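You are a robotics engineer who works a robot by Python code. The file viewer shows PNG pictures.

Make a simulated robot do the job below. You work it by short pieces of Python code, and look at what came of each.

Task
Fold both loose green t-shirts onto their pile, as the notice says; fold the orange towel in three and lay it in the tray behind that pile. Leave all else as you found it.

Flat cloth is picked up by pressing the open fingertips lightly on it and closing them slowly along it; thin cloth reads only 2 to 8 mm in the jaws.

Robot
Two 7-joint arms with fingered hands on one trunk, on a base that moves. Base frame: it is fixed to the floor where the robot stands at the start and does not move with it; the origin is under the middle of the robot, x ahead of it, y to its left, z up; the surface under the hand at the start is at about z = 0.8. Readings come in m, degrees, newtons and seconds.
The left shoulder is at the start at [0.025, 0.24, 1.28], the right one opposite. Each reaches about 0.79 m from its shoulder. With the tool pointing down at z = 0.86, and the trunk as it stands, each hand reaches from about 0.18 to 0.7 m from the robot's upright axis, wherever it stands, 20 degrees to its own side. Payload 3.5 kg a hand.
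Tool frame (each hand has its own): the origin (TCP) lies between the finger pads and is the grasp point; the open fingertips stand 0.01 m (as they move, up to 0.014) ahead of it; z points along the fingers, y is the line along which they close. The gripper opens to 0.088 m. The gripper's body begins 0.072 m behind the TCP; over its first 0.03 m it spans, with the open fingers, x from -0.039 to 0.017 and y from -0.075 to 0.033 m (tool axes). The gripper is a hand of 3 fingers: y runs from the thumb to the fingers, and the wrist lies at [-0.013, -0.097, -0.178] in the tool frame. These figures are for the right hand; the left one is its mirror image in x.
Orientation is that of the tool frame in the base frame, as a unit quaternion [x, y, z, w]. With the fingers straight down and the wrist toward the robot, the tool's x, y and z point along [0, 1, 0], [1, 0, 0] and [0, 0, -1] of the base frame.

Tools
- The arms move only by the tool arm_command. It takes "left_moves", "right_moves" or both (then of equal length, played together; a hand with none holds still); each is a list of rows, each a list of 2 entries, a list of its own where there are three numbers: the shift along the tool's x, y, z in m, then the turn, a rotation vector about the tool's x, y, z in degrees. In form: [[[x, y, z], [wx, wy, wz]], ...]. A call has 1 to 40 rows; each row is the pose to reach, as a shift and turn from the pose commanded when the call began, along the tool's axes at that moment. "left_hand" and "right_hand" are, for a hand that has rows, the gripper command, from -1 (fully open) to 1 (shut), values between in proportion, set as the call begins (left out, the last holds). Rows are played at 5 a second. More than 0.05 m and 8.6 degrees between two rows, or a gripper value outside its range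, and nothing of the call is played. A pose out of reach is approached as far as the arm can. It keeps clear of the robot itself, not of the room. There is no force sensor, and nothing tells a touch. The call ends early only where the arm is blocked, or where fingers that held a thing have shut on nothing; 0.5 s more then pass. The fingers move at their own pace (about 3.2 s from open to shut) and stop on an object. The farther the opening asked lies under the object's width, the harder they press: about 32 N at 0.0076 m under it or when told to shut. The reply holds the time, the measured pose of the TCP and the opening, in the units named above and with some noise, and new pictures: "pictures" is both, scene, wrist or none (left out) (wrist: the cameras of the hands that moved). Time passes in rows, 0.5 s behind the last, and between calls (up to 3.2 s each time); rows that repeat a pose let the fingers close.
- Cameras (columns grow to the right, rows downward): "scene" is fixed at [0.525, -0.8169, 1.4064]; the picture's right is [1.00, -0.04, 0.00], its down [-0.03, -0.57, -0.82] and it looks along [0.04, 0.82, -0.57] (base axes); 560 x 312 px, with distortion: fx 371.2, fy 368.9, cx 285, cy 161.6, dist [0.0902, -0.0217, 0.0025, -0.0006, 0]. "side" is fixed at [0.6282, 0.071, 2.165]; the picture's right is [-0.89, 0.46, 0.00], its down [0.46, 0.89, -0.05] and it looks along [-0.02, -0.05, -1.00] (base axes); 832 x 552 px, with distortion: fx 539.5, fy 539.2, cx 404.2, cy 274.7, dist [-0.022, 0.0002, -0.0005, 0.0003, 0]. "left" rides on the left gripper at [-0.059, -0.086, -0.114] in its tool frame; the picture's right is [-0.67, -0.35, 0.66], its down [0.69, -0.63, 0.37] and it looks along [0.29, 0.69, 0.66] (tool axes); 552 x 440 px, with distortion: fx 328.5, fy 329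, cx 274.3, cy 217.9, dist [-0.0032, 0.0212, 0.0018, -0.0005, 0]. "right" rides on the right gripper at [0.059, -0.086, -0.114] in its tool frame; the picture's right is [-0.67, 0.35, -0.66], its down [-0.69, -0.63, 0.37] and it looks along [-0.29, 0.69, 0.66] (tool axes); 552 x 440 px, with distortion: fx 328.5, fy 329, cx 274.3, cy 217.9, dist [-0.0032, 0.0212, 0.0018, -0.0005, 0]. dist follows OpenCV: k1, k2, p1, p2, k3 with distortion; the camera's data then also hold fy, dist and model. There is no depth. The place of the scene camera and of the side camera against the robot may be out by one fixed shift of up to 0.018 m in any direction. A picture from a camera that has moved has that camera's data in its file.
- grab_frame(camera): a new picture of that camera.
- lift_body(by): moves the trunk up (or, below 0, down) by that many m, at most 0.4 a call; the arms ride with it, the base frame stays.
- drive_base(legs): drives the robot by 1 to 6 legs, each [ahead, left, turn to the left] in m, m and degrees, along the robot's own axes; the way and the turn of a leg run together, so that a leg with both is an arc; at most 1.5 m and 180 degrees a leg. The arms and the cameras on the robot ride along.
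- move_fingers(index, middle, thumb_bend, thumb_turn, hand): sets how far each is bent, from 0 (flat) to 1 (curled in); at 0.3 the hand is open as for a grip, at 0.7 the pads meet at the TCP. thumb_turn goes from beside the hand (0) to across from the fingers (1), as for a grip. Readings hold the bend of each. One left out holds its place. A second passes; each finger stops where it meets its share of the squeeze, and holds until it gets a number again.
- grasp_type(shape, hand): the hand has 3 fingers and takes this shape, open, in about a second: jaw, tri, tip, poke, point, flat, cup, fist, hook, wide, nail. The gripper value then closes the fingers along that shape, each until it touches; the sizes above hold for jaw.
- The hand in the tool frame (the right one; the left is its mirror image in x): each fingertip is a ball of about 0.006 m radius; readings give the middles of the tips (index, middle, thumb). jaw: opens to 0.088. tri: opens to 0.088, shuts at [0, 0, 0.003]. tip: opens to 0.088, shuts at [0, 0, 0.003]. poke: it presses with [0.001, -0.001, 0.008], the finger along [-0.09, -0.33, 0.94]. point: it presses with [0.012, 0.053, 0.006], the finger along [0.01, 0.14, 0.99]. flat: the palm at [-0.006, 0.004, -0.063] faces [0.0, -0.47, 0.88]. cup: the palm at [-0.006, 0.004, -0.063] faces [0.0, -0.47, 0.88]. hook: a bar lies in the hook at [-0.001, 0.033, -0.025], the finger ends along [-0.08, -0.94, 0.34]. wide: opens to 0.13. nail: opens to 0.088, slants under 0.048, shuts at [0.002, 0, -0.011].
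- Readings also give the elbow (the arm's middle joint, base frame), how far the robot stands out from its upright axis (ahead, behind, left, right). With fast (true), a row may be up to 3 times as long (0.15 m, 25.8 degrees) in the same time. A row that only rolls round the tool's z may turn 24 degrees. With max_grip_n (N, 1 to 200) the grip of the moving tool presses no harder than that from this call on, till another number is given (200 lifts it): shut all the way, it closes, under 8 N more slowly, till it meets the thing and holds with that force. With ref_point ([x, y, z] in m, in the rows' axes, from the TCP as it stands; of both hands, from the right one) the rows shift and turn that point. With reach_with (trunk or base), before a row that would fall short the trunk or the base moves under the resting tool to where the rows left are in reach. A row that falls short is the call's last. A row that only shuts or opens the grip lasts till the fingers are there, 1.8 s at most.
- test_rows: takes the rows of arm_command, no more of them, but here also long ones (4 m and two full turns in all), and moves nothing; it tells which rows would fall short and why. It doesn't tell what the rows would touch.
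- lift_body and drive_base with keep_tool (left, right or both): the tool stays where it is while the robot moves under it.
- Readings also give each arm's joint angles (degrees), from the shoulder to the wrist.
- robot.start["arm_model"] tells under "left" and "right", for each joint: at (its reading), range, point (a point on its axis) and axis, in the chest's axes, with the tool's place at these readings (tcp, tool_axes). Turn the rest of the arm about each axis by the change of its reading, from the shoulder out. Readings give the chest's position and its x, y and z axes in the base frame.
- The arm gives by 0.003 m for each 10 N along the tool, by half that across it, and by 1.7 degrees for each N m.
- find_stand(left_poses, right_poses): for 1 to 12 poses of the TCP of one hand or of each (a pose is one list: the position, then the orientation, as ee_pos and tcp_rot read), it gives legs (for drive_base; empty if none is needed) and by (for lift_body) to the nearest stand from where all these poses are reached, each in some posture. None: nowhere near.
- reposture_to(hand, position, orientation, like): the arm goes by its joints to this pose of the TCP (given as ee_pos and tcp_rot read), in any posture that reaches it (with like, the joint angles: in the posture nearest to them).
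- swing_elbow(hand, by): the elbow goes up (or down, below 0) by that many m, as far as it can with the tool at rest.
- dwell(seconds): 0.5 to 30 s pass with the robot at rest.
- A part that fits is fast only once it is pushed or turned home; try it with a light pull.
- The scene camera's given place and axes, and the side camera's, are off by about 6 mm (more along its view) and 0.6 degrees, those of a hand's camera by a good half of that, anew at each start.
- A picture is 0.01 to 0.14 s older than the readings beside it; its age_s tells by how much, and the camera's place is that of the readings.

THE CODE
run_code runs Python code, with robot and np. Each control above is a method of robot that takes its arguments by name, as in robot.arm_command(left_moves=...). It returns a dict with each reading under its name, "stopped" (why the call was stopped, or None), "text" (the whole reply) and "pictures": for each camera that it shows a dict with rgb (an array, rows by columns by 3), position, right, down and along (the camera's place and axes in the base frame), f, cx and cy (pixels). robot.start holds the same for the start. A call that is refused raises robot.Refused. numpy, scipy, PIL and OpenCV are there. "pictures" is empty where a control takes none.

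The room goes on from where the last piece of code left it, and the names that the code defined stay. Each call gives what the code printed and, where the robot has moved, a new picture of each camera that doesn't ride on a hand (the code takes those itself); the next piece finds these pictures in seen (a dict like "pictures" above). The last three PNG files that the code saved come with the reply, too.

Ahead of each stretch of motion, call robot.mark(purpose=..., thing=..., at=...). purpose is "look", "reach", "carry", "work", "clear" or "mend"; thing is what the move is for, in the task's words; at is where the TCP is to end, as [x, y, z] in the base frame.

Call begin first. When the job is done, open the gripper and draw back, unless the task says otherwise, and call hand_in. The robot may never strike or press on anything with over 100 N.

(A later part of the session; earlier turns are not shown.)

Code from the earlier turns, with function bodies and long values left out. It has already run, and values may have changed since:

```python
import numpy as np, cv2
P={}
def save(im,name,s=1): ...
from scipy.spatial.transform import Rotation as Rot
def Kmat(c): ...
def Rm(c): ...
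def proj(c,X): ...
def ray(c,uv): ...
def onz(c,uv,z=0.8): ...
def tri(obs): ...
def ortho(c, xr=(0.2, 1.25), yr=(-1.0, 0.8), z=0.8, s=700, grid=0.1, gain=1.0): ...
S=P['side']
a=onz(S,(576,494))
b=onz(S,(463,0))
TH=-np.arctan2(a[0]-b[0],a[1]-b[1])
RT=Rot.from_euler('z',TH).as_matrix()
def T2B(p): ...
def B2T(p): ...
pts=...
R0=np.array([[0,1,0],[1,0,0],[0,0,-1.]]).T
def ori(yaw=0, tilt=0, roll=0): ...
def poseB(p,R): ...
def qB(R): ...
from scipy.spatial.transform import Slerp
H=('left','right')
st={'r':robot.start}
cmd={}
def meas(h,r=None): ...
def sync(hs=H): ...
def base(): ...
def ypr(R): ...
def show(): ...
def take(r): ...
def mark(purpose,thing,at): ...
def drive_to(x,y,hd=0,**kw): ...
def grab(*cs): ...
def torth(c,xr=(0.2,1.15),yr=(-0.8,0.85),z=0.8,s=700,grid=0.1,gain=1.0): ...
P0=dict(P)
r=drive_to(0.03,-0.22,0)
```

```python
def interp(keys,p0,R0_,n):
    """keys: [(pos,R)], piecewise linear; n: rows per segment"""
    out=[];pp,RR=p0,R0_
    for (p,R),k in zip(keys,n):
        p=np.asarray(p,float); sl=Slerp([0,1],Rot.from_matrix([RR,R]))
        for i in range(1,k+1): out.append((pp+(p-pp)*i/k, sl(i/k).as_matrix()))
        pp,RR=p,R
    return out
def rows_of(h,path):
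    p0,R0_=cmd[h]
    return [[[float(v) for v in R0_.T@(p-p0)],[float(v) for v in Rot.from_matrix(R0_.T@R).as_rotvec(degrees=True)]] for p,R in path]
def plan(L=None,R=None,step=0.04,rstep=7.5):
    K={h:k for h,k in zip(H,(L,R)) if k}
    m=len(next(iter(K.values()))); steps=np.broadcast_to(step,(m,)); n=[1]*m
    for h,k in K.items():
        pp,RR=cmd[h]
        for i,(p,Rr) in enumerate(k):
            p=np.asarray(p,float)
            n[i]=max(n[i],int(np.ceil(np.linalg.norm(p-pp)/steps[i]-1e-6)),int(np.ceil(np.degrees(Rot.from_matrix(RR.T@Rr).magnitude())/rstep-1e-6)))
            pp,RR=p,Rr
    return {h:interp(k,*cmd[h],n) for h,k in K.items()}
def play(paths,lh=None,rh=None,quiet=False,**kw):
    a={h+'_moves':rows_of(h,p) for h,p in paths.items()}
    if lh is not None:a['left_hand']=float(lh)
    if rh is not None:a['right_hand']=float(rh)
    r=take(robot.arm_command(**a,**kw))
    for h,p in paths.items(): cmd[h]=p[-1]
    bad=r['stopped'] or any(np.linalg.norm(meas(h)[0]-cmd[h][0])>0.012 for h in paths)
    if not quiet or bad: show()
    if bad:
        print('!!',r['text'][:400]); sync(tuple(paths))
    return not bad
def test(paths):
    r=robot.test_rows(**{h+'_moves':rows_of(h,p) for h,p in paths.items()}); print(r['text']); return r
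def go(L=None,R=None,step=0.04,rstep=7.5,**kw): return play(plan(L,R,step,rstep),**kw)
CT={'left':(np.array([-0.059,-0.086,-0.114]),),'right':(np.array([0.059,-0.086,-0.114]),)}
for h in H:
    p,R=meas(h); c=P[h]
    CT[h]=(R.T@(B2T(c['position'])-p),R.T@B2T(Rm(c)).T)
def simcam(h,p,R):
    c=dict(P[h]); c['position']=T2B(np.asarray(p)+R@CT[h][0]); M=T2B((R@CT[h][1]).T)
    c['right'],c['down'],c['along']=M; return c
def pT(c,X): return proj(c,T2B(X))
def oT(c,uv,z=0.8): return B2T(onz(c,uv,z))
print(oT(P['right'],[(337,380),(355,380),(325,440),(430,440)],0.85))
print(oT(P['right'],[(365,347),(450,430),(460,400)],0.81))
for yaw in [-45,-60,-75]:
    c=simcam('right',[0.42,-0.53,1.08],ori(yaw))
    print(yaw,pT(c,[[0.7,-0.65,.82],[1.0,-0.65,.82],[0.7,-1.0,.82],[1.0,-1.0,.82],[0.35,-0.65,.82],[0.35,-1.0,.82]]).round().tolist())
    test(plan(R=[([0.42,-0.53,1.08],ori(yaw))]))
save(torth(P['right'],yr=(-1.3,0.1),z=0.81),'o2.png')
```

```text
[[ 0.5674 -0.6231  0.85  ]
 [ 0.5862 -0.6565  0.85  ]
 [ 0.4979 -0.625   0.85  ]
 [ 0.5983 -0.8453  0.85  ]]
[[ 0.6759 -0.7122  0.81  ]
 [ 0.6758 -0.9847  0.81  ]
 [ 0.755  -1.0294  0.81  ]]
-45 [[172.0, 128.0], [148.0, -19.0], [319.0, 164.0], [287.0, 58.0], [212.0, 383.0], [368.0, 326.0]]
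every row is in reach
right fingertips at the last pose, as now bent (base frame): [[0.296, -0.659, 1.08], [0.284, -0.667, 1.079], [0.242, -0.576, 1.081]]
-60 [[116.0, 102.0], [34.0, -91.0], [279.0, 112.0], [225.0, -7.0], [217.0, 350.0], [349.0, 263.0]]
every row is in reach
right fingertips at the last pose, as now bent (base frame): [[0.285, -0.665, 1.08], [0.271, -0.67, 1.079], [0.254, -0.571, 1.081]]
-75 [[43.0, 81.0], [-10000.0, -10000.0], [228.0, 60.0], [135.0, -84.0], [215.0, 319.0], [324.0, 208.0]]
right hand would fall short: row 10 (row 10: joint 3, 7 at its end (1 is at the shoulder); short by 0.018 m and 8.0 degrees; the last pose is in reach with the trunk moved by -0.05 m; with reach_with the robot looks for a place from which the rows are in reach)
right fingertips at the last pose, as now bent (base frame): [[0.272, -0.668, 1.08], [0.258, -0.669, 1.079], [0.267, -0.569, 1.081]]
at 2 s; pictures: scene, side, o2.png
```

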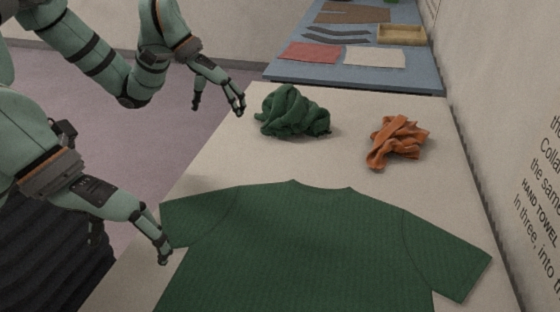

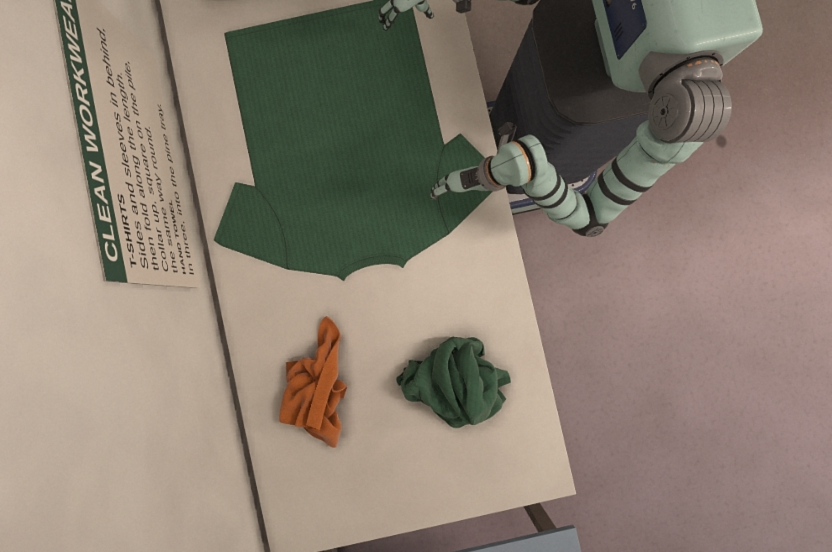

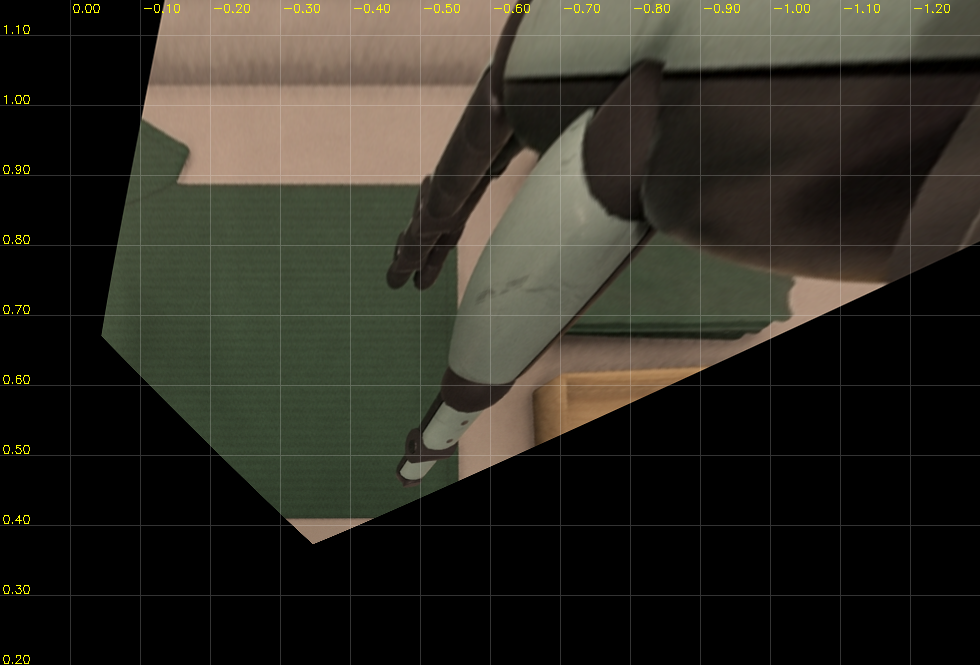

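```python
mark('look','pile of green t-shirts and tray',[0.44,-0.54,1.08])
go(R=[([0.44,-0.54,1.08],ori(-48))])
grab('right'); Pa=P['right']
save(Pa['rgb'],'r.png',2)
save(torth(Pa,yr=(-1.3,-0.3),z=0.82,s=1000),'o2.png')
```

```text
t 4.8 stopped None base [ 0.032 -0.219  0.266] chest [ 0.01  -0.219  1.279]
  left [0.4354 0.0225 1.0544] err [ 0.      0.0023 -0.0004] ypr [ 0.1 -0.1 -0.2] w 0.0877 elb [0.17 0.13 1.02] q [18, 24, -3, 133, 74, -140, 77]
  right [ 0.4392 -0.5391  1.0817] err [-0.0008  0.0009  0.0017] ypr [-48.2   0.1  -0.2] w 0.0877 elb [ 0.21 -0.44  1.02] q [28, -2, 14, 128, 39, -164, 91]
at 5 s; pictures: scene, side, r.png, o2.png
```

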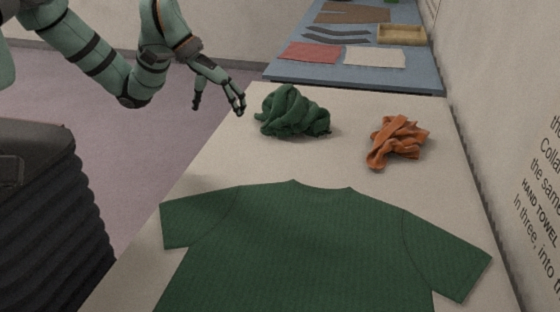

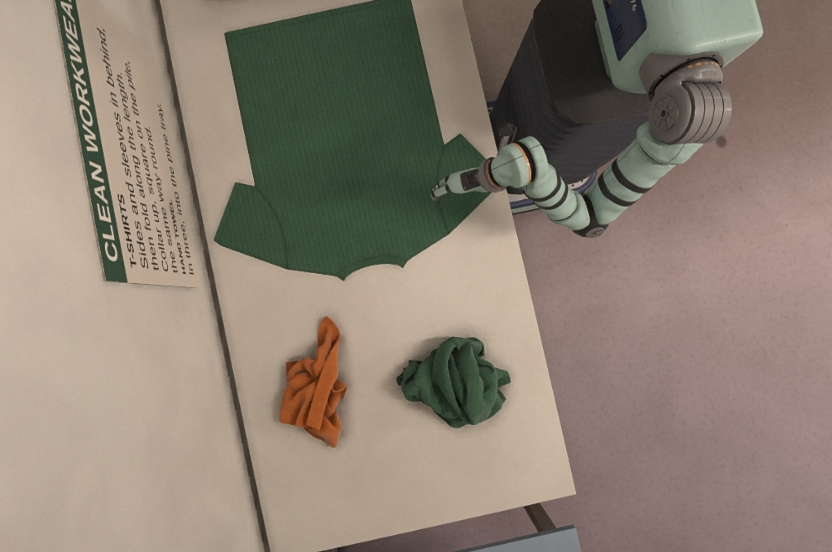

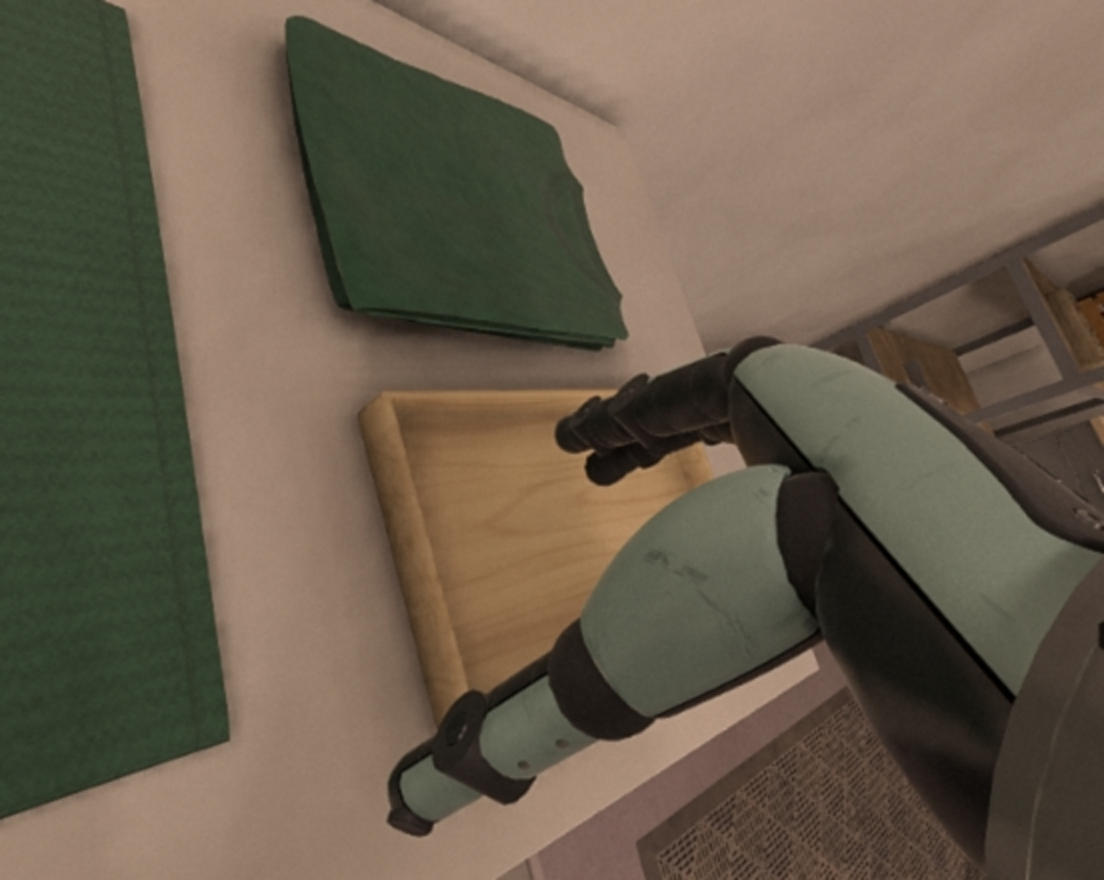

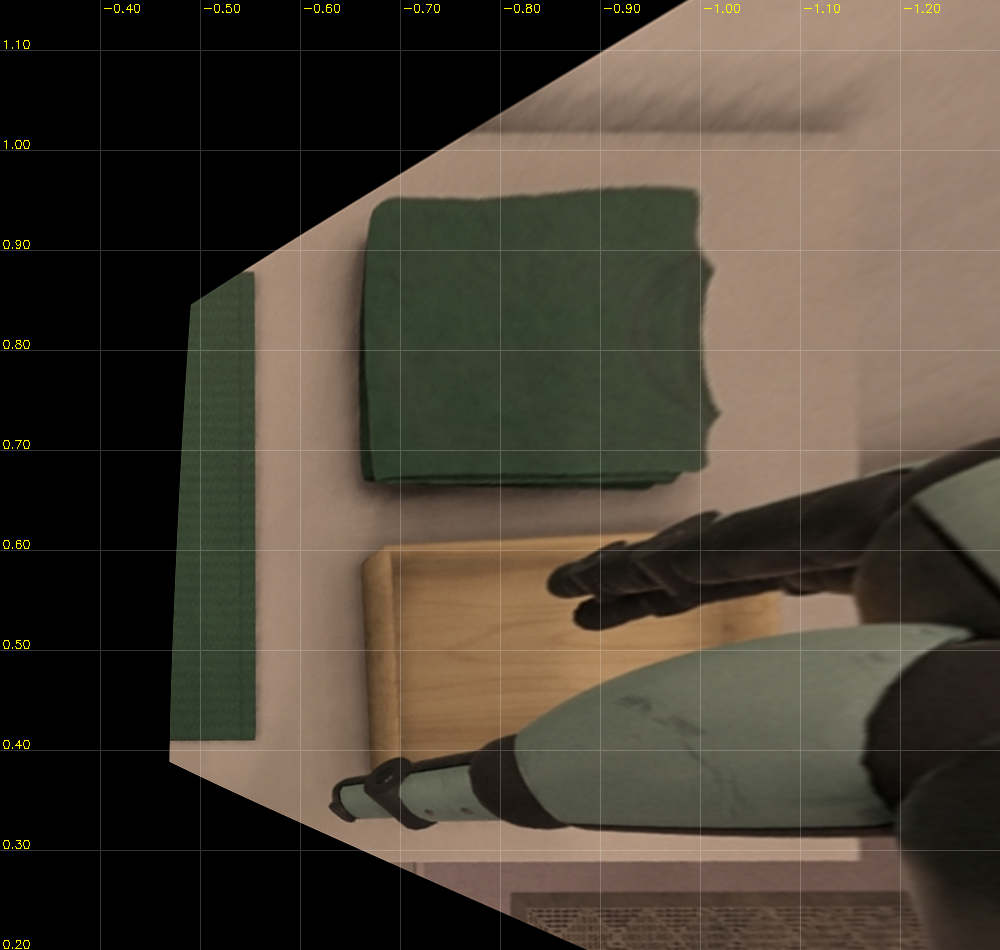

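```python
grab('side','left','scene')
print('hem near',oT(Pa,(114.5,370),0.802),'hem far',oT(Pa,(62.5,5),0.802))
print(tri([(Pa,(62.5,5)),(P['side'],(225,33))]))
X,_=tri([(Pa,(62.5,5)),(P['side'],(225,33))]);print(B2T(X))
save(torth(P['side'],xr=(0.2,1.1),yr=(-0.7,0.3),z=0.802,s=1000),'o1.png')
save(torth(P['left'],xr=(0.2,1.1),yr=(-0.5,0.6),z=0.802,s=1000),'o2.png')
for tl in (0,15,25):
  print(tl,robot.find_stand(left_poses=[poseB([0.31,-0.07,0.81],ori(0,0)),poseB([0.5,-0.07,0.97],ori(0,tl/2)),poseB([0.71,-0.07,0.82],ori(0,tl))],right_poses=[poseB([0.41,-0.53,0.81],ori(0,0)),poseB([0.61,-0.53,0.82],ori(0,tl))])['text'])
```

```text
hem near [ 0.4092 -0.5604  0.802 ] hem far [ 0.8991 -0.56    0.802 ]
(array([ 0.7215, -0.7716,  0.8017]), [array([-2. ,  0.4]), array([-0.5, -1. ])])
[ 0.8972 -0.5575  0.8017]
0 legs: [[0.075, -0.225, 0.0], [0.0, 0.0, -15.0]]
by: -0.1
15 legs: [[0.075, -0.225, 0.0]]
by: -0.1
25 legs: [[0.075, -0.225, 0.0]]
by: -0.1
at 5 s; pictures: scene, side, o1.png, o2.png
```

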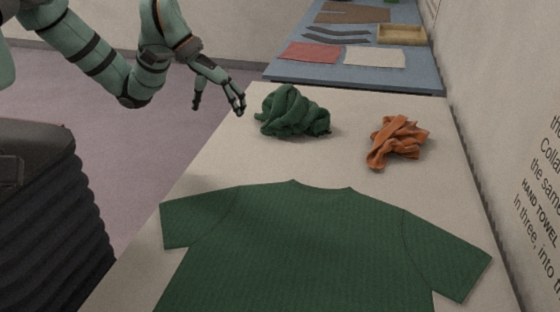

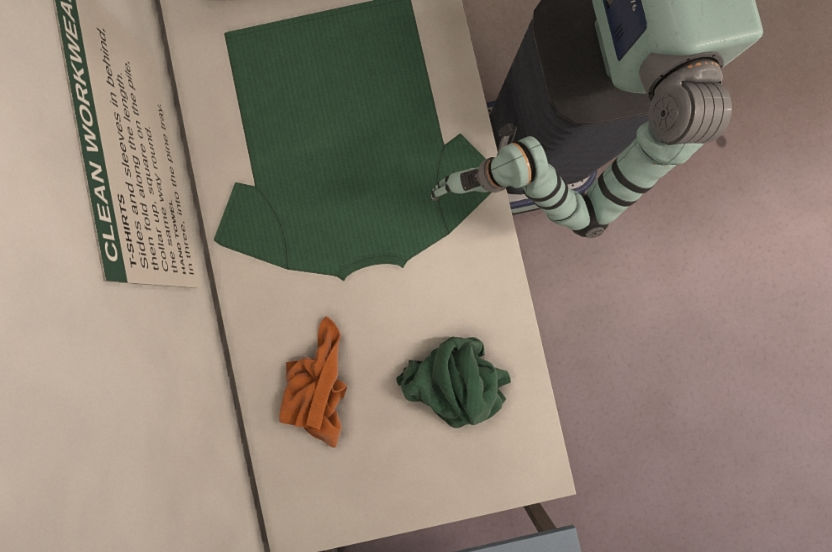

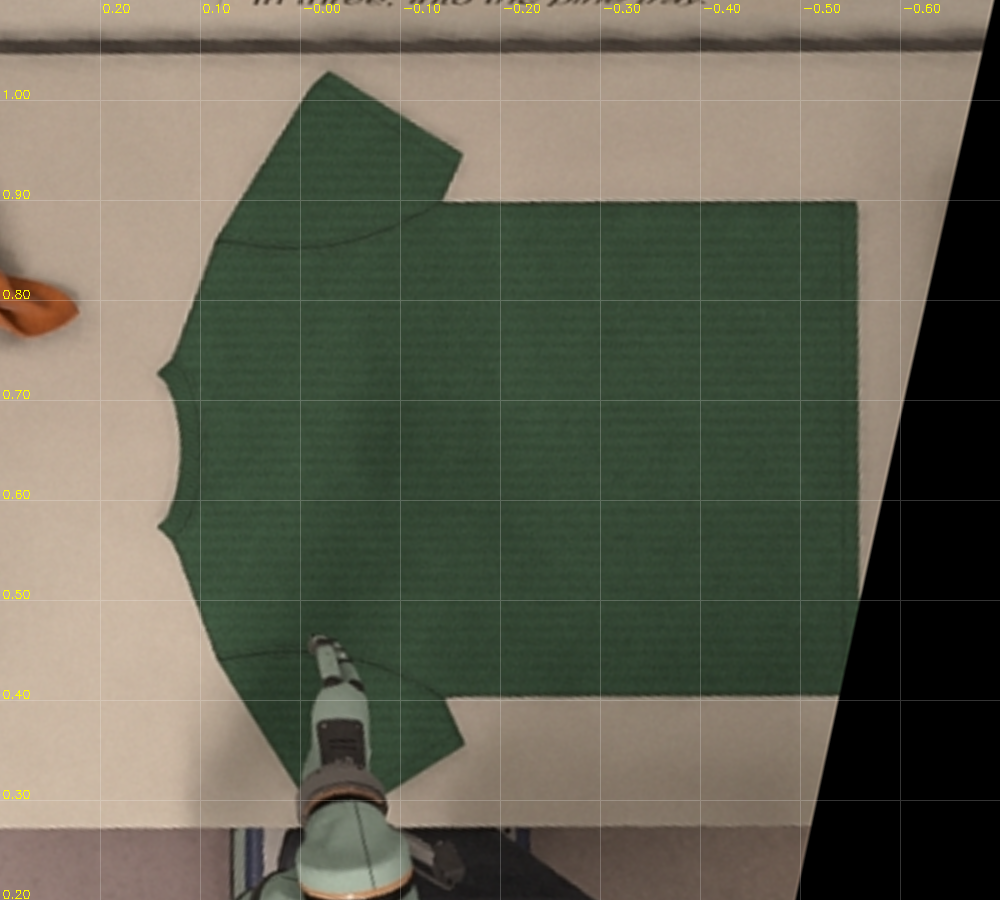

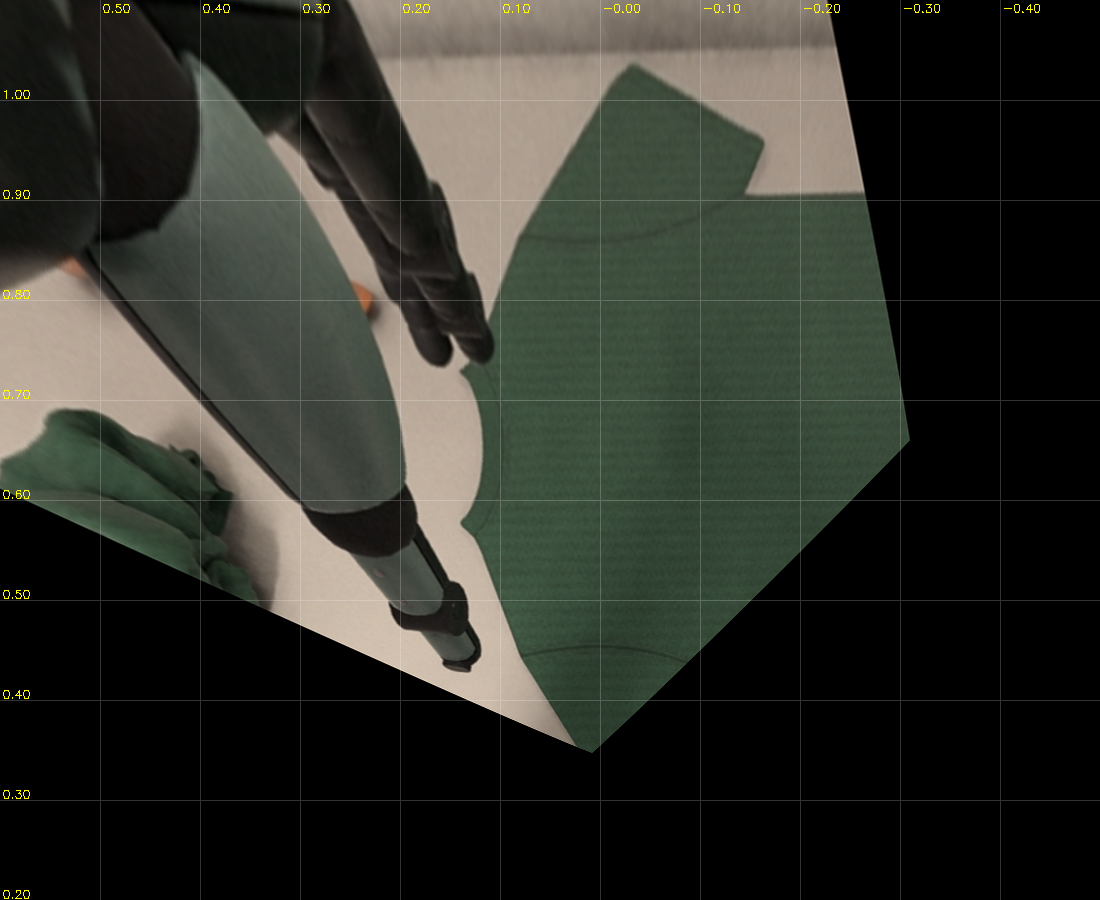

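```python
from scipy.optimize import least_squares
AM=robot.start['arm_model']
def _rot(a,t):
    K=np.array([[0,-a[2],a[1]],[a[2],0,-a[0]],[-a[1],a[0],0]]); return np.eye(3)+np.sin(t)*K+(1-np.cos(t))*K@K
AMn={h:dict(at=np.array(AM[h]['at']),rg=np.array(AM[h]['range']),pt=np.array(AM[h]['point']),ax=np.array(AM[h]['axis'])/np.linalg.norm(AM[h]['axis'],axis=1,keepdims=True),tcp=np.array(AM[h]['tcp']),R=Rot.from_matrix(np.array(AM[h]['tool_axes']).T).as_matrix()) for h in H}
def fk(h,q,jac=False):
    m=AMn[h];R=np.eye(3);t=np.zeros(3);pts=[];axs=[]
    for i in range(7):
        pts.append(R@m['pt'][i]+t);axs.append(R@m['ax'][i])
        Ri=_rot(m['ax'][i],np.radians(q[i]-m['at'][i])); ti=m['pt'][i]-Ri@m['pt'][i]
        t=R@ti+t;R=R@Ri
    p=R@m['tcp']+t
    if jac:
        pts=np.array(pts);axs=np.array(axs)
        return p,R@m['R'],pts,np.r_[np.cross(axs,p-pts).T,axs.T]
    return p,R@m['R'],np.array(pts)
def chest(r=None):
    r=r or st['r']; return B2T(r['chest position']), RT.T@np.array(r['chest axes']).T
def ik(h,p,R,ch,q0,it=60,marg=3):
    cp,cR=ch; pt=cR.T@(np.asarray(p)-cp); Rt=cR.T@R; m=AMn[h]; q=np.array(q0,float)
    lo,hi=m['rg'][:,0]+marg,m['rg'][:,1]-marg
    for _ in range(it):
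        pp,RR,pts,J=fk(h,q,True)
        e=np.r_[pt-pp,0.2*Rot.from_matrix(Rt@RR.T).as_rotvec()]; J=J*np.array([1,1,1,.2,.2,.2])[:,None]
        if np.linalg.norm(e)<3e-4: break
        free=np.ones(7,bool)
        for k in range(3):
            Jf=J*free; dq=Jf.T@np.linalg.solve(Jf@Jf.T+1e-4*np.eye(6),e)
            b=((q<=lo+1e-6)&(dq<0))|((q>=hi-1e-6)&(dq>0))
            if not (b&free).any():break
            free&=~b
        dq=np.degrees(dq); dq*=min(1,15/(abs(dq).max()+1e-9)); q=np.clip(q+dq,lo,hi)
    return q,np.linalg.norm(e),cp+cR@pts[3]
for h in H:
    p,R,pts=fk(h,st['r'][h+'_joint angles']);cp,cR=chest();print(cp+cR@p,meas(h)[0],cp+cR@pts[3],B2T(st['r'][h+'_elbow']))
def chest_at(bx,by,dz,hd=0):
    Rz=Rot.from_euler('z',hd,degrees=True).as_matrix()
    return np.array([bx,by,1.279+dz])+Rz@np.array([-0.02,0,0]),Rz@Rot.from_euler('y',-1.7,degrees=True).as_matrix()
q0=AMn['left']['at']
for dz in(-0.1,-0.2):
  for tl in(0,20):
    print('dz',dz,'tilt',tl)
    for y in(0.4,0.3,0.2,0.1,0.0,-0.1,-0.2):
        print('%5.2f'%y,' '.join(('%4.2f'%el[2] if e<1e-3 else '  - ') for q,e,el in [ik('left',[x,y,0.81],ori(0,tl),chest_at(0,0,dz),q0) for x in np.arange(0.15,0.8,0.05)]))
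print(np.arange(0.15,0.8,0.05))
```

```text
[0.4337 0.022  1.0559] [0.4354 0.0225 1.0544] [0.1683 0.1335 1.0232] [0.1681 0.1333 1.023 ]
[ 0.4375 -0.5399  1.0829] [ 0.4392 -0.5391  1.0817] [ 0.21   -0.4393  1.0204] [ 0.2102 -0.4384  1.021 ]
dz -0.1 tilt 0
 0.40 1.04 0.98 0.95 0.93 0.93 0.92 0.93 0.94 0.96 0.99 1.05   -    - 
 0.30   -    -  0.94 0.92 0.91 0.91 0.92 0.93 0.95 0.97 1.02   -    - 
 0.20   -    -    -  0.91 0.90 0.90 0.91 0.92 0.94 0.97 1.01   -    - 
 0.10   -  0.93 0.89 0.89 0.89 0.90 0.91 0.93 0.95 0.98 1.03   -    - 
 0.00 0.89 0.88 0.88 0.89 0.89 0.91 0.92 0.94 0.97 1.01   -    -    - 
-0.10 0.89 0.89 0.89 0.90 0.92 0.93 0.96 0.99 1.03   -    -    -    - 
-0.20   -    -  0.95 0.96 0.97 1.00 1.04   -    -    -    -    -    - 
dz -0.1 tilt 20
 0.40 1.04 1.05 1.00 0.97 0.94 0.93 0.93 0.93 0.94 0.96 0.99   -    - 
 0.30 1.10 1.01 0.97 0.95 0.93 0.92 0.91 0.91 0.92 0.94 0.97 1.02   - 
 0.20   -  1.00 0.95 0.92 0.91 0.90 0.90 0.91 0.92 0.94 0.96 1.01   - 
 0.10 1.02 0.99 0.92 0.90 0.89 0.89 0.90 0.91 0.92 0.94 0.98 1.03   - 
 0.00 0.94 0.90 0.88 0.88 0.89 0.89 0.90 0.92 0.94 0.97 1.01   -    - 
-0.10 0.89 0.88 0.89 0.89 0.90 0.91 0.93 0.95 0.98 1.03   -    -    - 
-0.20   -    -    -  0.94 0.95 0.97 1.01   -    -    -    -    -    - 
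dz -0.2 tilt 0
 0.40   -    -  0.99 0.83 0.83 0.83 0.84 0.86 0.88 0.91 0.95   -    - 
 0.30   -    -    -    -  0.81 0.82 0.83 0.84 0.86 0.89 0.93 1.00   - 
 0.20   -    -    -    -  0.80 0.81 0.82 0.84 0.86 0.89 0.93 0.99   - 
 0.10   -    -    -    -  0.80 0.81 0.83 0.85 0.87 0.90 0.94 1.03   - 
 0.00 0.82 0.79 0.78 0.80 0.81 0.83 0.85 0.87 0.90 0.93 0.99   -    - 
-0.10 0.80 0.80 0.81 0.82 0.84 0.86 0.88 0.91 0.95 1.00   -    -    - 
-0.20   -    -  0.91 0.90 0.90 0.92 0.95 0.99   -    -    -    -    - 
dz -0.2 tilt 20
 0.40   -    -  1.05 0.87 0.83 0.83 0.83 0.84 0.85 0.87 0.90 0.94   - 
 0.30   -    -    -    -    -  0.82 0.82 0.82 0.84 0.86 0.88 0.92 0.99
 0.20   -    -    -    -    -  0.80 0.81 0.82 0.83 0.85 0.88 0.92 0.98
 0.10   -    -    -    -  0.79 0.80 0.81 0.82 0.84 0.86 0.89 0.93   - 
 0.00 0.88 0.81 0.78 0.78 0.80 0.81 0.82 0.84 0.86 0.89 0.92 0.98   - 
-0.10 0.79 0.79 0.80 0.81 0.82 0.84 0.85 0.88 0.90 0.94 0.99   -    - 
-0.20   -    -    -  0.88 0.88 0.89 0.91 0.94 0.99   -    -    -    - 
[0.15 0.2  0.25 0.3  0.35 0.4  0.45 0.5  0.55 0.6  0.65 0.7  0.75]
at 5 s; pictures: none, as the robot has not moved
```

```python
def gv(w): return float(np.clip(1-2*w/0.088,-1,1))
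mark('reach','flat green t-shirt, near cuff and hem',[0.435,0.02,0.935])
take(robot.lift_body(by=-0.12)); sync(); show(); print(st['r']['chest axes'],st['r']['stands out'])
def arc(p0,p1,hgt,R0_,R1_,n):
    p0=np.asarray(p0,float);p1=np.asarray(p1,float); sl=Slerp([0,1],Rot.from_matrix([R0_,R1_])); out=[]
    for i in range(1,n+1):
        a=np.pi*i/n; s=(1-np.cos(a))/2
        out.append((p0+(p1-p0)*s+np.array([0,0,hgt*np.sin(a)]),sl(s).as_matrix()))
    return out
GL=np.array([0.322,-0.058,0.81]);GR=np.array([0.437,-0.535,0.81])
pl=plan(L=[(GL+[0,0,0.04],ori(15)),(GL,ori(15))],R=[(GR+[0,0,0.04],ori(0)),(GR,ori(0))])
pl['left']+=arc(GL,[0.71,-0.058,0.825],0.14,ori(15),ori(-5,20),16); pl['right']+=arc(GR,[0.595,-0.535,0.82],0.06,ori(0),ori(0,0),16)
test(pl);
```

```text
t 6.8 stopped None base [ 0.032 -0.219  0.266] chest [ 0.041 -0.218  1.157]
  left [0.4349 0.0228 0.9355] err [0. 0. 0.] ypr [ 0.1  0.  -0.2] w 0.0877 elb [0.2  0.27 1.03] q [28, 62, -20, 141, 78, -112, 96]
  right [ 0.4392 -0.5377  0.9634] err [0. 0. 0.] ypr [-48.1   0.1  -0.1] w 0.0877 elb [ 0.23 -0.41  0.89] q [34, -8, 18, 136, 32, -164, 82]
[[0.9568, -0.2588, -0.1324], [0.261, 0.9653, -0.0009], [0.1281, -0.0337, 0.9912]] [0.47, 0.25, 0.56, 0.38]
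left hand would fall short: row 2, 3, 4, 5, 6, 7, 8, 9, 10, 11, 12, 13 (row 2: joint 4 at its end (1 is at the shoulder); short by 0.018 m and 2.0 degrees; another posture of the arm reaches the last pose; with reach_with the robot looks for a place from which the rows are in reach)
left fingertips at the last pose, as now bent (base frame): [[0.712, -0.262, 0.84], [0.718, -0.25, 0.84], [0.626, -0.226, 0.807]]
right fingertips at the last pose, as now bent (base frame): [[0.484, -0.679, 0.817], [0.481, -0.693, 0.816], [0.387, -0.659, 0.818]]
at 7 s; pictures: scene, side
```

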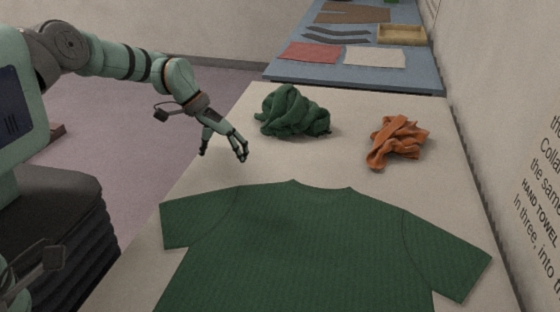

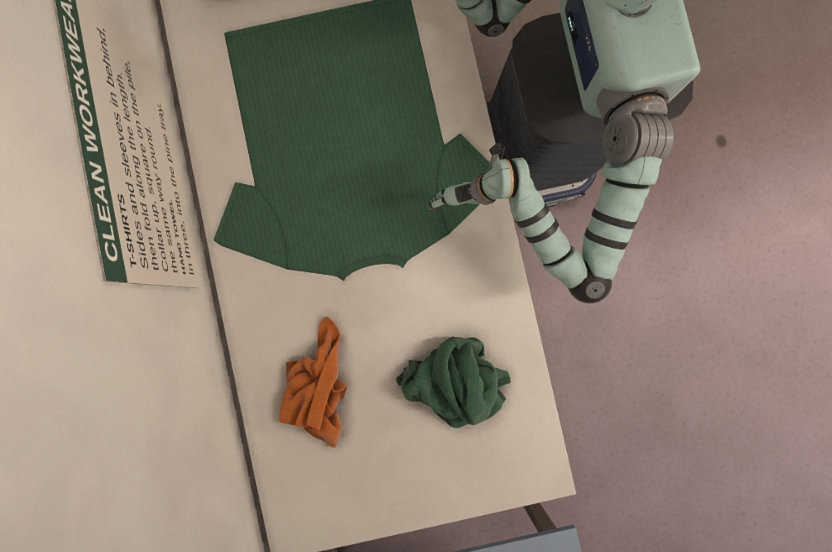

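```python
def chest_at(bx,by,dz,hd=0):
    Rz=Rot.from_euler('z',hd,degrees=True).as_matrix()
    return np.array([bx,by,1.279+dz])+Rz@np.array([-0.022-0.255*dz,0,0]),Rz@Rot.from_euler('y',1.7-48.5*dz,degrees=True).as_matrix()
def qnow(h): return np.array(st['r'][h+'_joint angles'])
ch=chest()
for yaw in(-45,-20,0,15,30,45,60):
    print(yaw,[(tl,round(e*1000,1),int(q[3])) for tl in(-15,0,15) for q,e,el in [ik('left',GL,ori(yaw,tl),ch,qnow('left'),marg=1)]])
for x in(0.70,0.73,0.76,0.79):
    print(x,[(tl,round(e*1000,1),int(q[3])) for tl in(0,10,20,30) for q,e,el in [ik('left',[x,-0.058,0.825],ori(0,tl),ch,qnow('left'),marg=1)]])
for x in(0.34,0.36,0.38,0.40):
    print(x,[(y,round(e*1000,1),int(q[3])) for y in(-0.1,-0.058,0.02,0.1,0.15) for q,e,el in [ik('left',[x,y,0.85],ori(0,0),ch,qnow('left'),marg=1)]])
```

```text
-45 [(-15, np.float64(0.1), 139), (0, np.float64(0.0), 141), (15, np.float64(0.2), 140)]
-20 [(-15, np.float64(0.0), 141), (0, np.float64(5.5), 143), (15, np.float64(3.5), 143)]
0 [(-15, np.float64(0.0), 141), (0, np.float64(3.7), 143), (15, np.float64(0.3), 143)]
15 [(-15, np.float64(0.0), 141), (0, np.float64(0.3), 143), (15, np.float64(0.1), 141)]
30 [(-15, np.float64(0.0), 139), (0, np.float64(0.0), 140), (15, np.float64(0.0), 137)]
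45 [(-15, np.float64(15.3), 138), (0, np.float64(0.0), 136), (15, np.float64(0.0), 132)]
60 [(-15, np.float64(31.3), 137), (0, np.float64(0.0), 131), (15, np.float64(0.1), 125)]
0.7 [(0, np.float64(0.0), 61), (10, np.float64(0.0), 70), (20, np.float64(0.0), 75), (30, np.float64(0.0), 77)]
0.73 [(0, np.float64(0.0), 47), (10, np.float64(0.0), 58), (20, np.float64(0.0), 65), (30, np.float64(0.1), 68)]
0.76 [(0, np.float64(0.3), 19), (10, np.float64(0.1), 43), (20, np.float64(0.1), 52), (30, np.float64(0.0), 56)]
0.79 [(0, np.float64(28.0), 21), (10, np.float64(4.7), 14), (20, np.float64(0.0), 32), (30, np.float64(0.0), 40)]
0.34 [(-0.1, np.float64(3.2), 143), (-0.058, np.float64(18.8), 143), (0.02, np.float64(30.2), 143), (0.1, np.float64(9.0), 143), (0.15, np.float64(0.1), 139)]
0.36 [(-0.1, np.float64(0.0), 142), (-0.058, np.float64(5.7), 143), (0.02, np.float64(15.9), 143), (0.1, np.float64(0.0), 142), (0.15, np.float64(0.0), 136)]
0.38 [(-0.1, np.float64(0.0), 140), (-0.058, np.float64(0.2), 142), (0.02, np.float64(1.4), 143), (0.1, np.float64(0.0), 139), (0.15, np.float64(0.0), 134)]
0.4 [(-0.1, np.float64(0.0), 136), (-0.058, np.float64(0.1), 139), (0.02, np.float64(0.0), 140), (0.1, np.float64(0.0), 136), (0.15, np.float64(0.2), 131)]
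at 7 s; pictures: none, as the robot has not moved
```

```python
GL=np.array([0.318,-0.055,0.81]);GR=np.array([0.437,-0.535,0.81])
def arc2(p0,p1,hgt,R0_,R1_,n,pw=0.5):
    # between an ellipse (pw=0) and a sine bump (pw=1)
    p0=np.asarray(p0,float);p1=np.asarray(p1,float); sl=Slerp([0,1],Rot.from_matrix([R0_,R1_])); out=[]
    for i in range(1,n+1):
        t=i/n;a=np.pi*t; s=(1-pw)*(1-np.cos(a))/2+pw*t
        out.append((p0+(p1-p0)*s+np.array([0,0,hgt*np.sin(a)]),sl(s).as_matrix()))
    return out
for yw in (32,40):
    pl=plan(L=[(GL+[0.02,0,0.035],ori(yw)),(GL,ori(yw))],R=[(GR+[0,0,0.035],ori(0)),(GR,ori(0))])
    print(len(pl['left']))
    pl['left']+=arc2(GL,[0.71,-0.058,0.825],0.13,ori(yw),ori(-20,0),16,0.8); pl['right']+=arc2(GR,[0.595,-0.535,0.82],0.06,ori(0),ori(0,0),16,0.8)
    test(pl);
```

```text
9
left hand would fall short: row 2, 3, 4, 5, 6, 7, 8, 9, 10, 11 (row 2: joint 4 at its end (1 is at the shoulder); short by 0.008 m and 2.0 degrees; another posture of the arm reaches the last pose; with reach_with the robot looks for a place from which the rows are in reach)
left fingertips at the last pose, as now bent (base frame): [[0.707, -0.274, 0.823], [0.716, -0.263, 0.822], [0.629, -0.213, 0.825]]
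right fingertips at the last pose, as now bent (base frame): [[0.484, -0.679, 0.817], [0.481, -0.693, 0.816], [0.387, -0.659, 0.818]]
9
left hand would fall short: row 2, 3, 4, 5, 6, 7, 8, 9, 10 (row 2: joint 4 at its end (1 is at the shoulder); short by 0.007 m and 2.0 degrees; another posture of the arm reaches the last pose; with reach_with the robot looks for a place from which the rows are in reach)
left fingertips at the last pose, as now bent (base frame): [[0.707, -0.274, 0.823], [0.716, -0.263, 0.822], [0.629, -0.213, 0.825]]
right fingertips at the last pose, as now bent (base frame): [[0.484, -0.679, 0.817], [0.481, -0.693, 0.816], [0.387, -0.659, 0.818]]
at 7 s; pictures: scene, side
```

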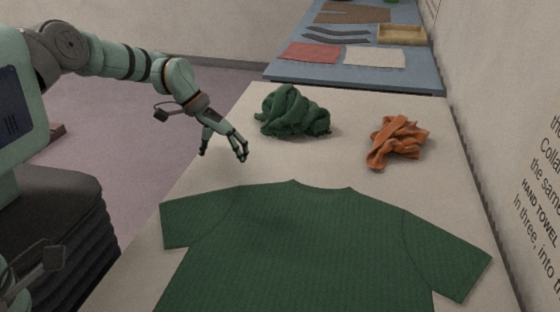

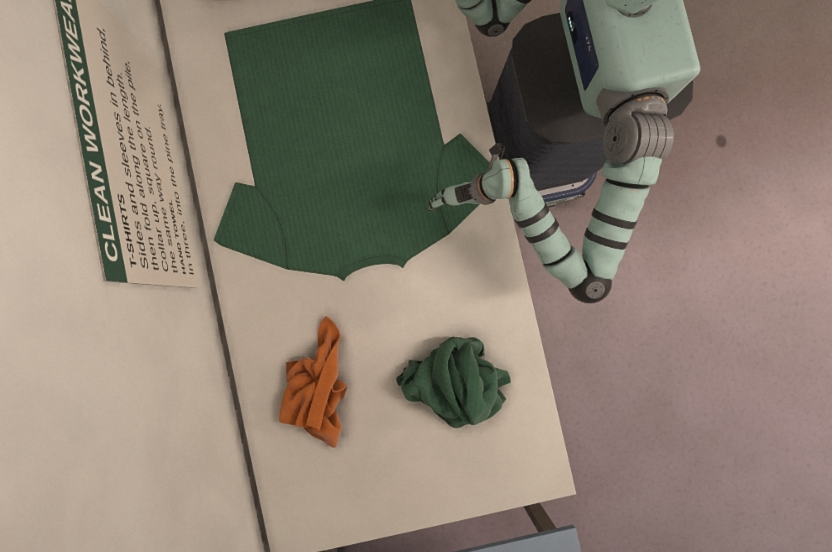

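```python
mark('reach','flat green t-shirt, near cuff and hem',GL+[0,0,0.03])
drive_to(-0.008,-0.22,0)
pl=plan(L=[(GL+[0.0,0,0.03],ori(32))],R=[(GR+[0,0,0.03],ori(0))])
p2={h:list(v) for h,v in pl.items()}
p2['left']+=[(GL,ori(32))]+arc2(GL,[0.71,-0.058,0.825],0.13,ori(32),ori(-30,8),16,0.6); p2['right']+=[(GR,ori(0))]+arc2(GR,[0.595,-0.535,0.82],0.06,ori(0),ori(0,0),16,0.6)
r=test(p2)
if 'every row' in r['text']:
    play(pl,lh=gv(0.045),rh=gv(0.045),pictures='wrist')
    save(P['left']['rgb'],'l.png',2);save(P['right']['rgb'],'r.png',2)
    print(st['r']['left_fingertips'],st['r']['right_fingertips'])
```

```text
every row is in reach
left fingertips at the last pose, as now bent (base frame): [[0.701, -0.279, 0.831], [0.712, -0.27, 0.831], [0.635, -0.206, 0.819]]
right fingertips at the last pose, as now bent (base frame): [[0.485, -0.679, 0.818], [0.482, -0.693, 0.817], [0.388, -0.659, 0.819]]
t 10.8 stopped None base [-0.008 -0.219 -0.434] chest [ 0.001 -0.221  1.157]
  left [ 0.3176 -0.0557  0.8411] err [-0.0004 -0.0007  0.0011] ypr [31.9  0.   0. ] w 0.0443 elb [0.05 0.06 0.85] q [5, 11, -34, 140, 34, -152, 117]
  right [ 0.4381 -0.5344  0.8397] err [ 0.0011  0.0006 -0.0003] ypr [-0.1  0.2  0. ] w 0.044 elb [ 0.09 -0.59  0.88] q [11, 25, 6, 122, 55, -105, 44]
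[[-0.0052, 0.028, 0.0028], [0.0095, 0.0279, 0.0026], [0.0008, -0.029, 0.0022]] [[0.0051, 0.0293, 0.0034], [-0.0089, 0.0279, 0.003], [0.0, -0.0287, 0.0019]]
at 11 s; pictures: scene, side, l.png, r.png
```

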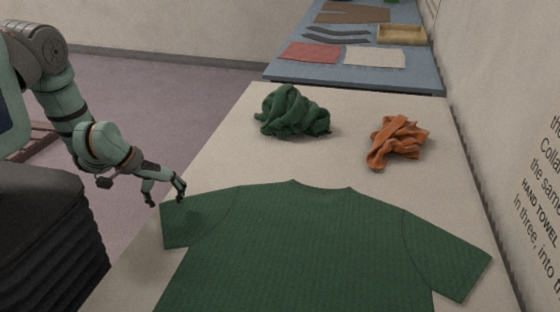

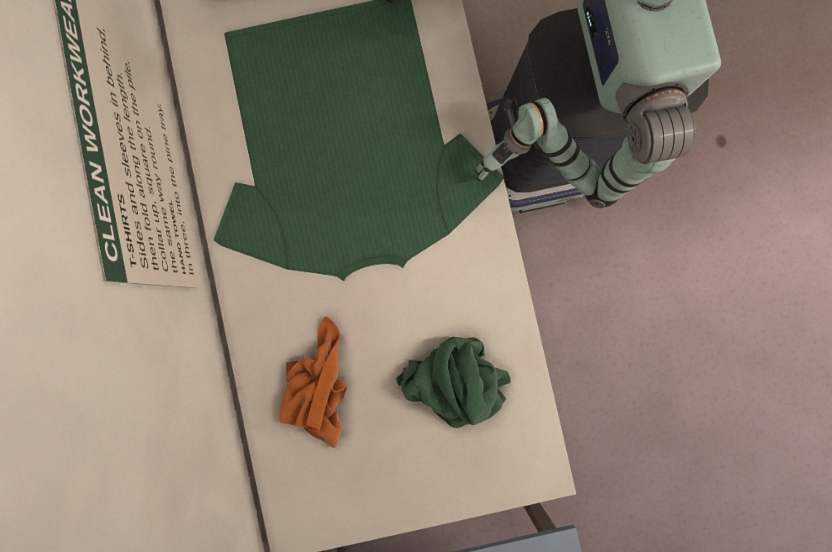

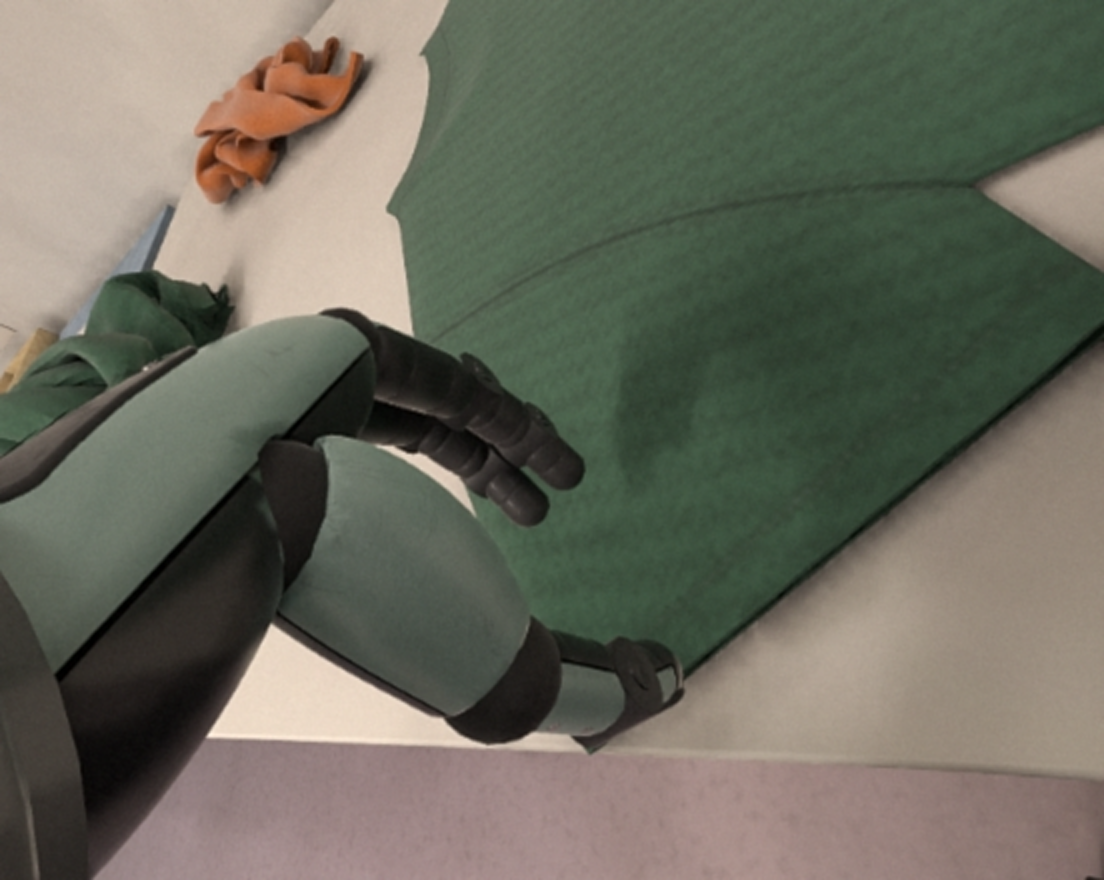

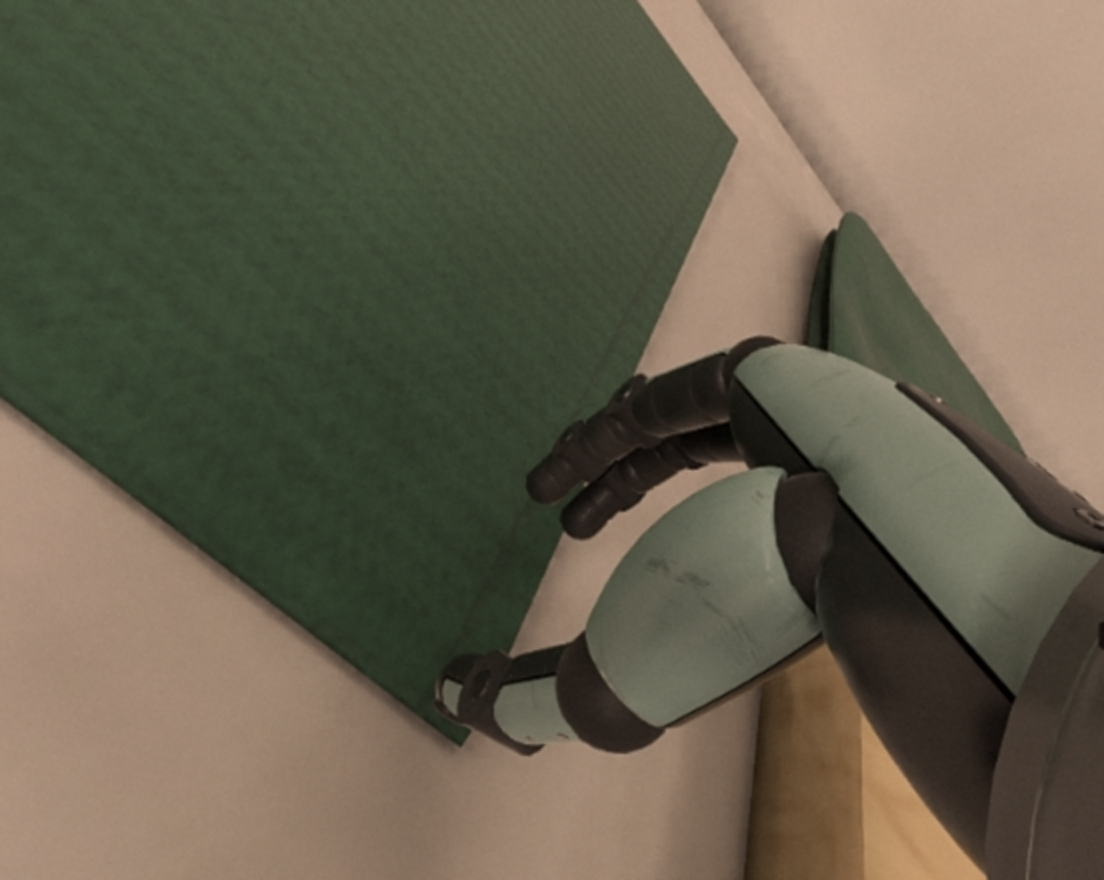

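```python
def triT(obs):
    X,res=tri(obs); return B2T(X).round(4),res
print(triT([(Pa,(114.5,370)),(P['right'],(231,372.5))]))
print(triT([(Pa,(62.5,5)),(P['right'],(368.5,70))]))
print(triT([(P0['left'],(516,63.5)),(P['left'],(193.5,104))]))
print(triT([(P0['left'],(451,8.5)),(P['left'],(210,26.5))]))
print('cuff corner',oT(P['left'],(295.5,376),0.802),'armpit',oT(P['left'],(487,92.5),0.803),'cuff edge',oT(P['left'],[(345,337),(450,250)],0.802))
def tips(h):
    p,R=meas(h); return p+np.array(st['r'][h+'_fingertips'])@R.T
print(tips('left'),tips('right'))
def overlay(h,z=0.803,s=2):
    im=cv2.resize(P[h]['rgb'],None,fx=s,fy=s,interpolation=cv2.INTER_CUBIC)
    for t in tips(h):
        a=pT(P[h],t)*s+(s-1)/2;b=pT(P[h],[t[0],t[1],z])*s+(s-1)/2
        cv2.line(im,tuple(map(int,a)),tuple(map(int,b)),(255,255,0),1);cv2.circle(im,tuple(map(int,b)),5,(255,0,0),2)
    return im
save(np.hstack([overlay('left')[300:,400:900],overlay('right')[300:,200:700]]),'l.png')
```

```text
(array([ 0.4096, -0.5589,  0.8055]), [array([-0.4, -0.1]), array([0.5, 0.8])])
(array([ 0.9058, -0.5621,  0.7964]), [array([0.2, 0.1]), array([-0.2, -0.2])])
(array([0.5805, 0.1416, 0.8006]), [array([0.2, 1.3]), array([-0.3, -1.2])])
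(array([0.7329, 0.1425, 0.8014]), [array([0.1, 1.5]), array([-0.4, -1.5])])
cuff corner [ 0.2779 -0.0331  0.802 ] armpit [ 0.4066 -0.1464  0.803 ] cuff edge [[ 0.2964 -0.0634  0.802 ]
 [ 0.3314 -0.1174  0.802 ]]
[[ 0.3441 -0.0453  0.8383]
 [ 0.3363 -0.0329  0.8385]
 [ 0.2925 -0.0703  0.8389]] [[ 0.4674 -0.5294  0.8364]
 [ 0.466  -0.5434  0.8368]
 [ 0.4094 -0.5343  0.8377]]
at 11 s; pictures: l.png
```

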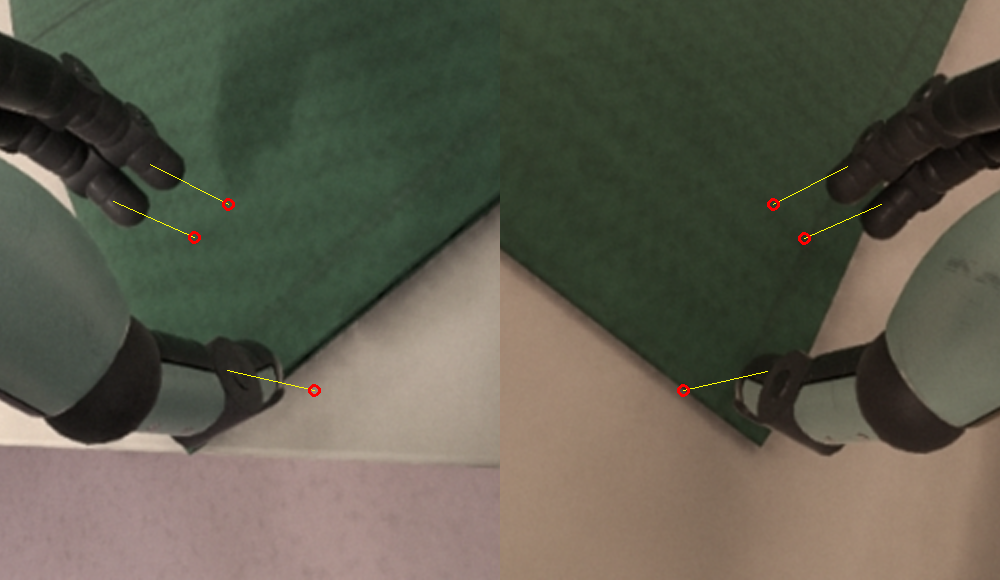

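```python
GL=np.array([0.320,-0.053,0.809]);GR=np.array([0.436,-0.536,0.809])
mark('reach','flat green t-shirt, near cuff and hem',GL)
go(L=[(GL+[0,0,0.008],ori(32)),(GL,ori(32))],R=[(GR+[0,0,0.008],ori(0)),(GR,ori(0))],step=[0.013,0.004],pictures='wrist')
print(st['r']['left_fingertips'],st['r']['right_fingertips'],st['r']['left_bend'],st['r']['right_bend'])
def wr(name='w.png',s=1.5): save(np.hstack([P['left']['rgb'],P['right']['rgb']]),name,s)
wr()
```

```text
t 12.1 stopped None base [-0.008 -0.219 -0.434] chest [ 0.    -0.221  1.157]
  left [ 0.3197 -0.0539  0.8115] err [-0.0003 -0.0009  0.0025] ypr [31.9  0.3 -0. ] w 0.0446 elb [0.06 0.09 0.86] q [5, 18, -37, 136, 31, -143, 119]
  right [ 0.4367 -0.5354  0.8107] err [0.0007 0.0006 0.0017] ypr [-0.1  0.5  0.1] w 0.0446 elb [ 0.07 -0.59  0.88] q [8, 25, 4, 118, 50, -97, 40]
[[-0.0054, 0.0289, 0.0032], [0.0092, 0.0286, 0.0025], [0.0008, -0.029, 0.0022]] [[0.0051, 0.0293, 0.0034], [-0.0089, 0.0279, 0.003], [0.0, -0.0287, 0.0019]] [0.49, 0.5, 0.5, 1.0] [0.49, 0.5, 0.51, 1.0]
at 12 s; pictures: scene, side, w.png
```

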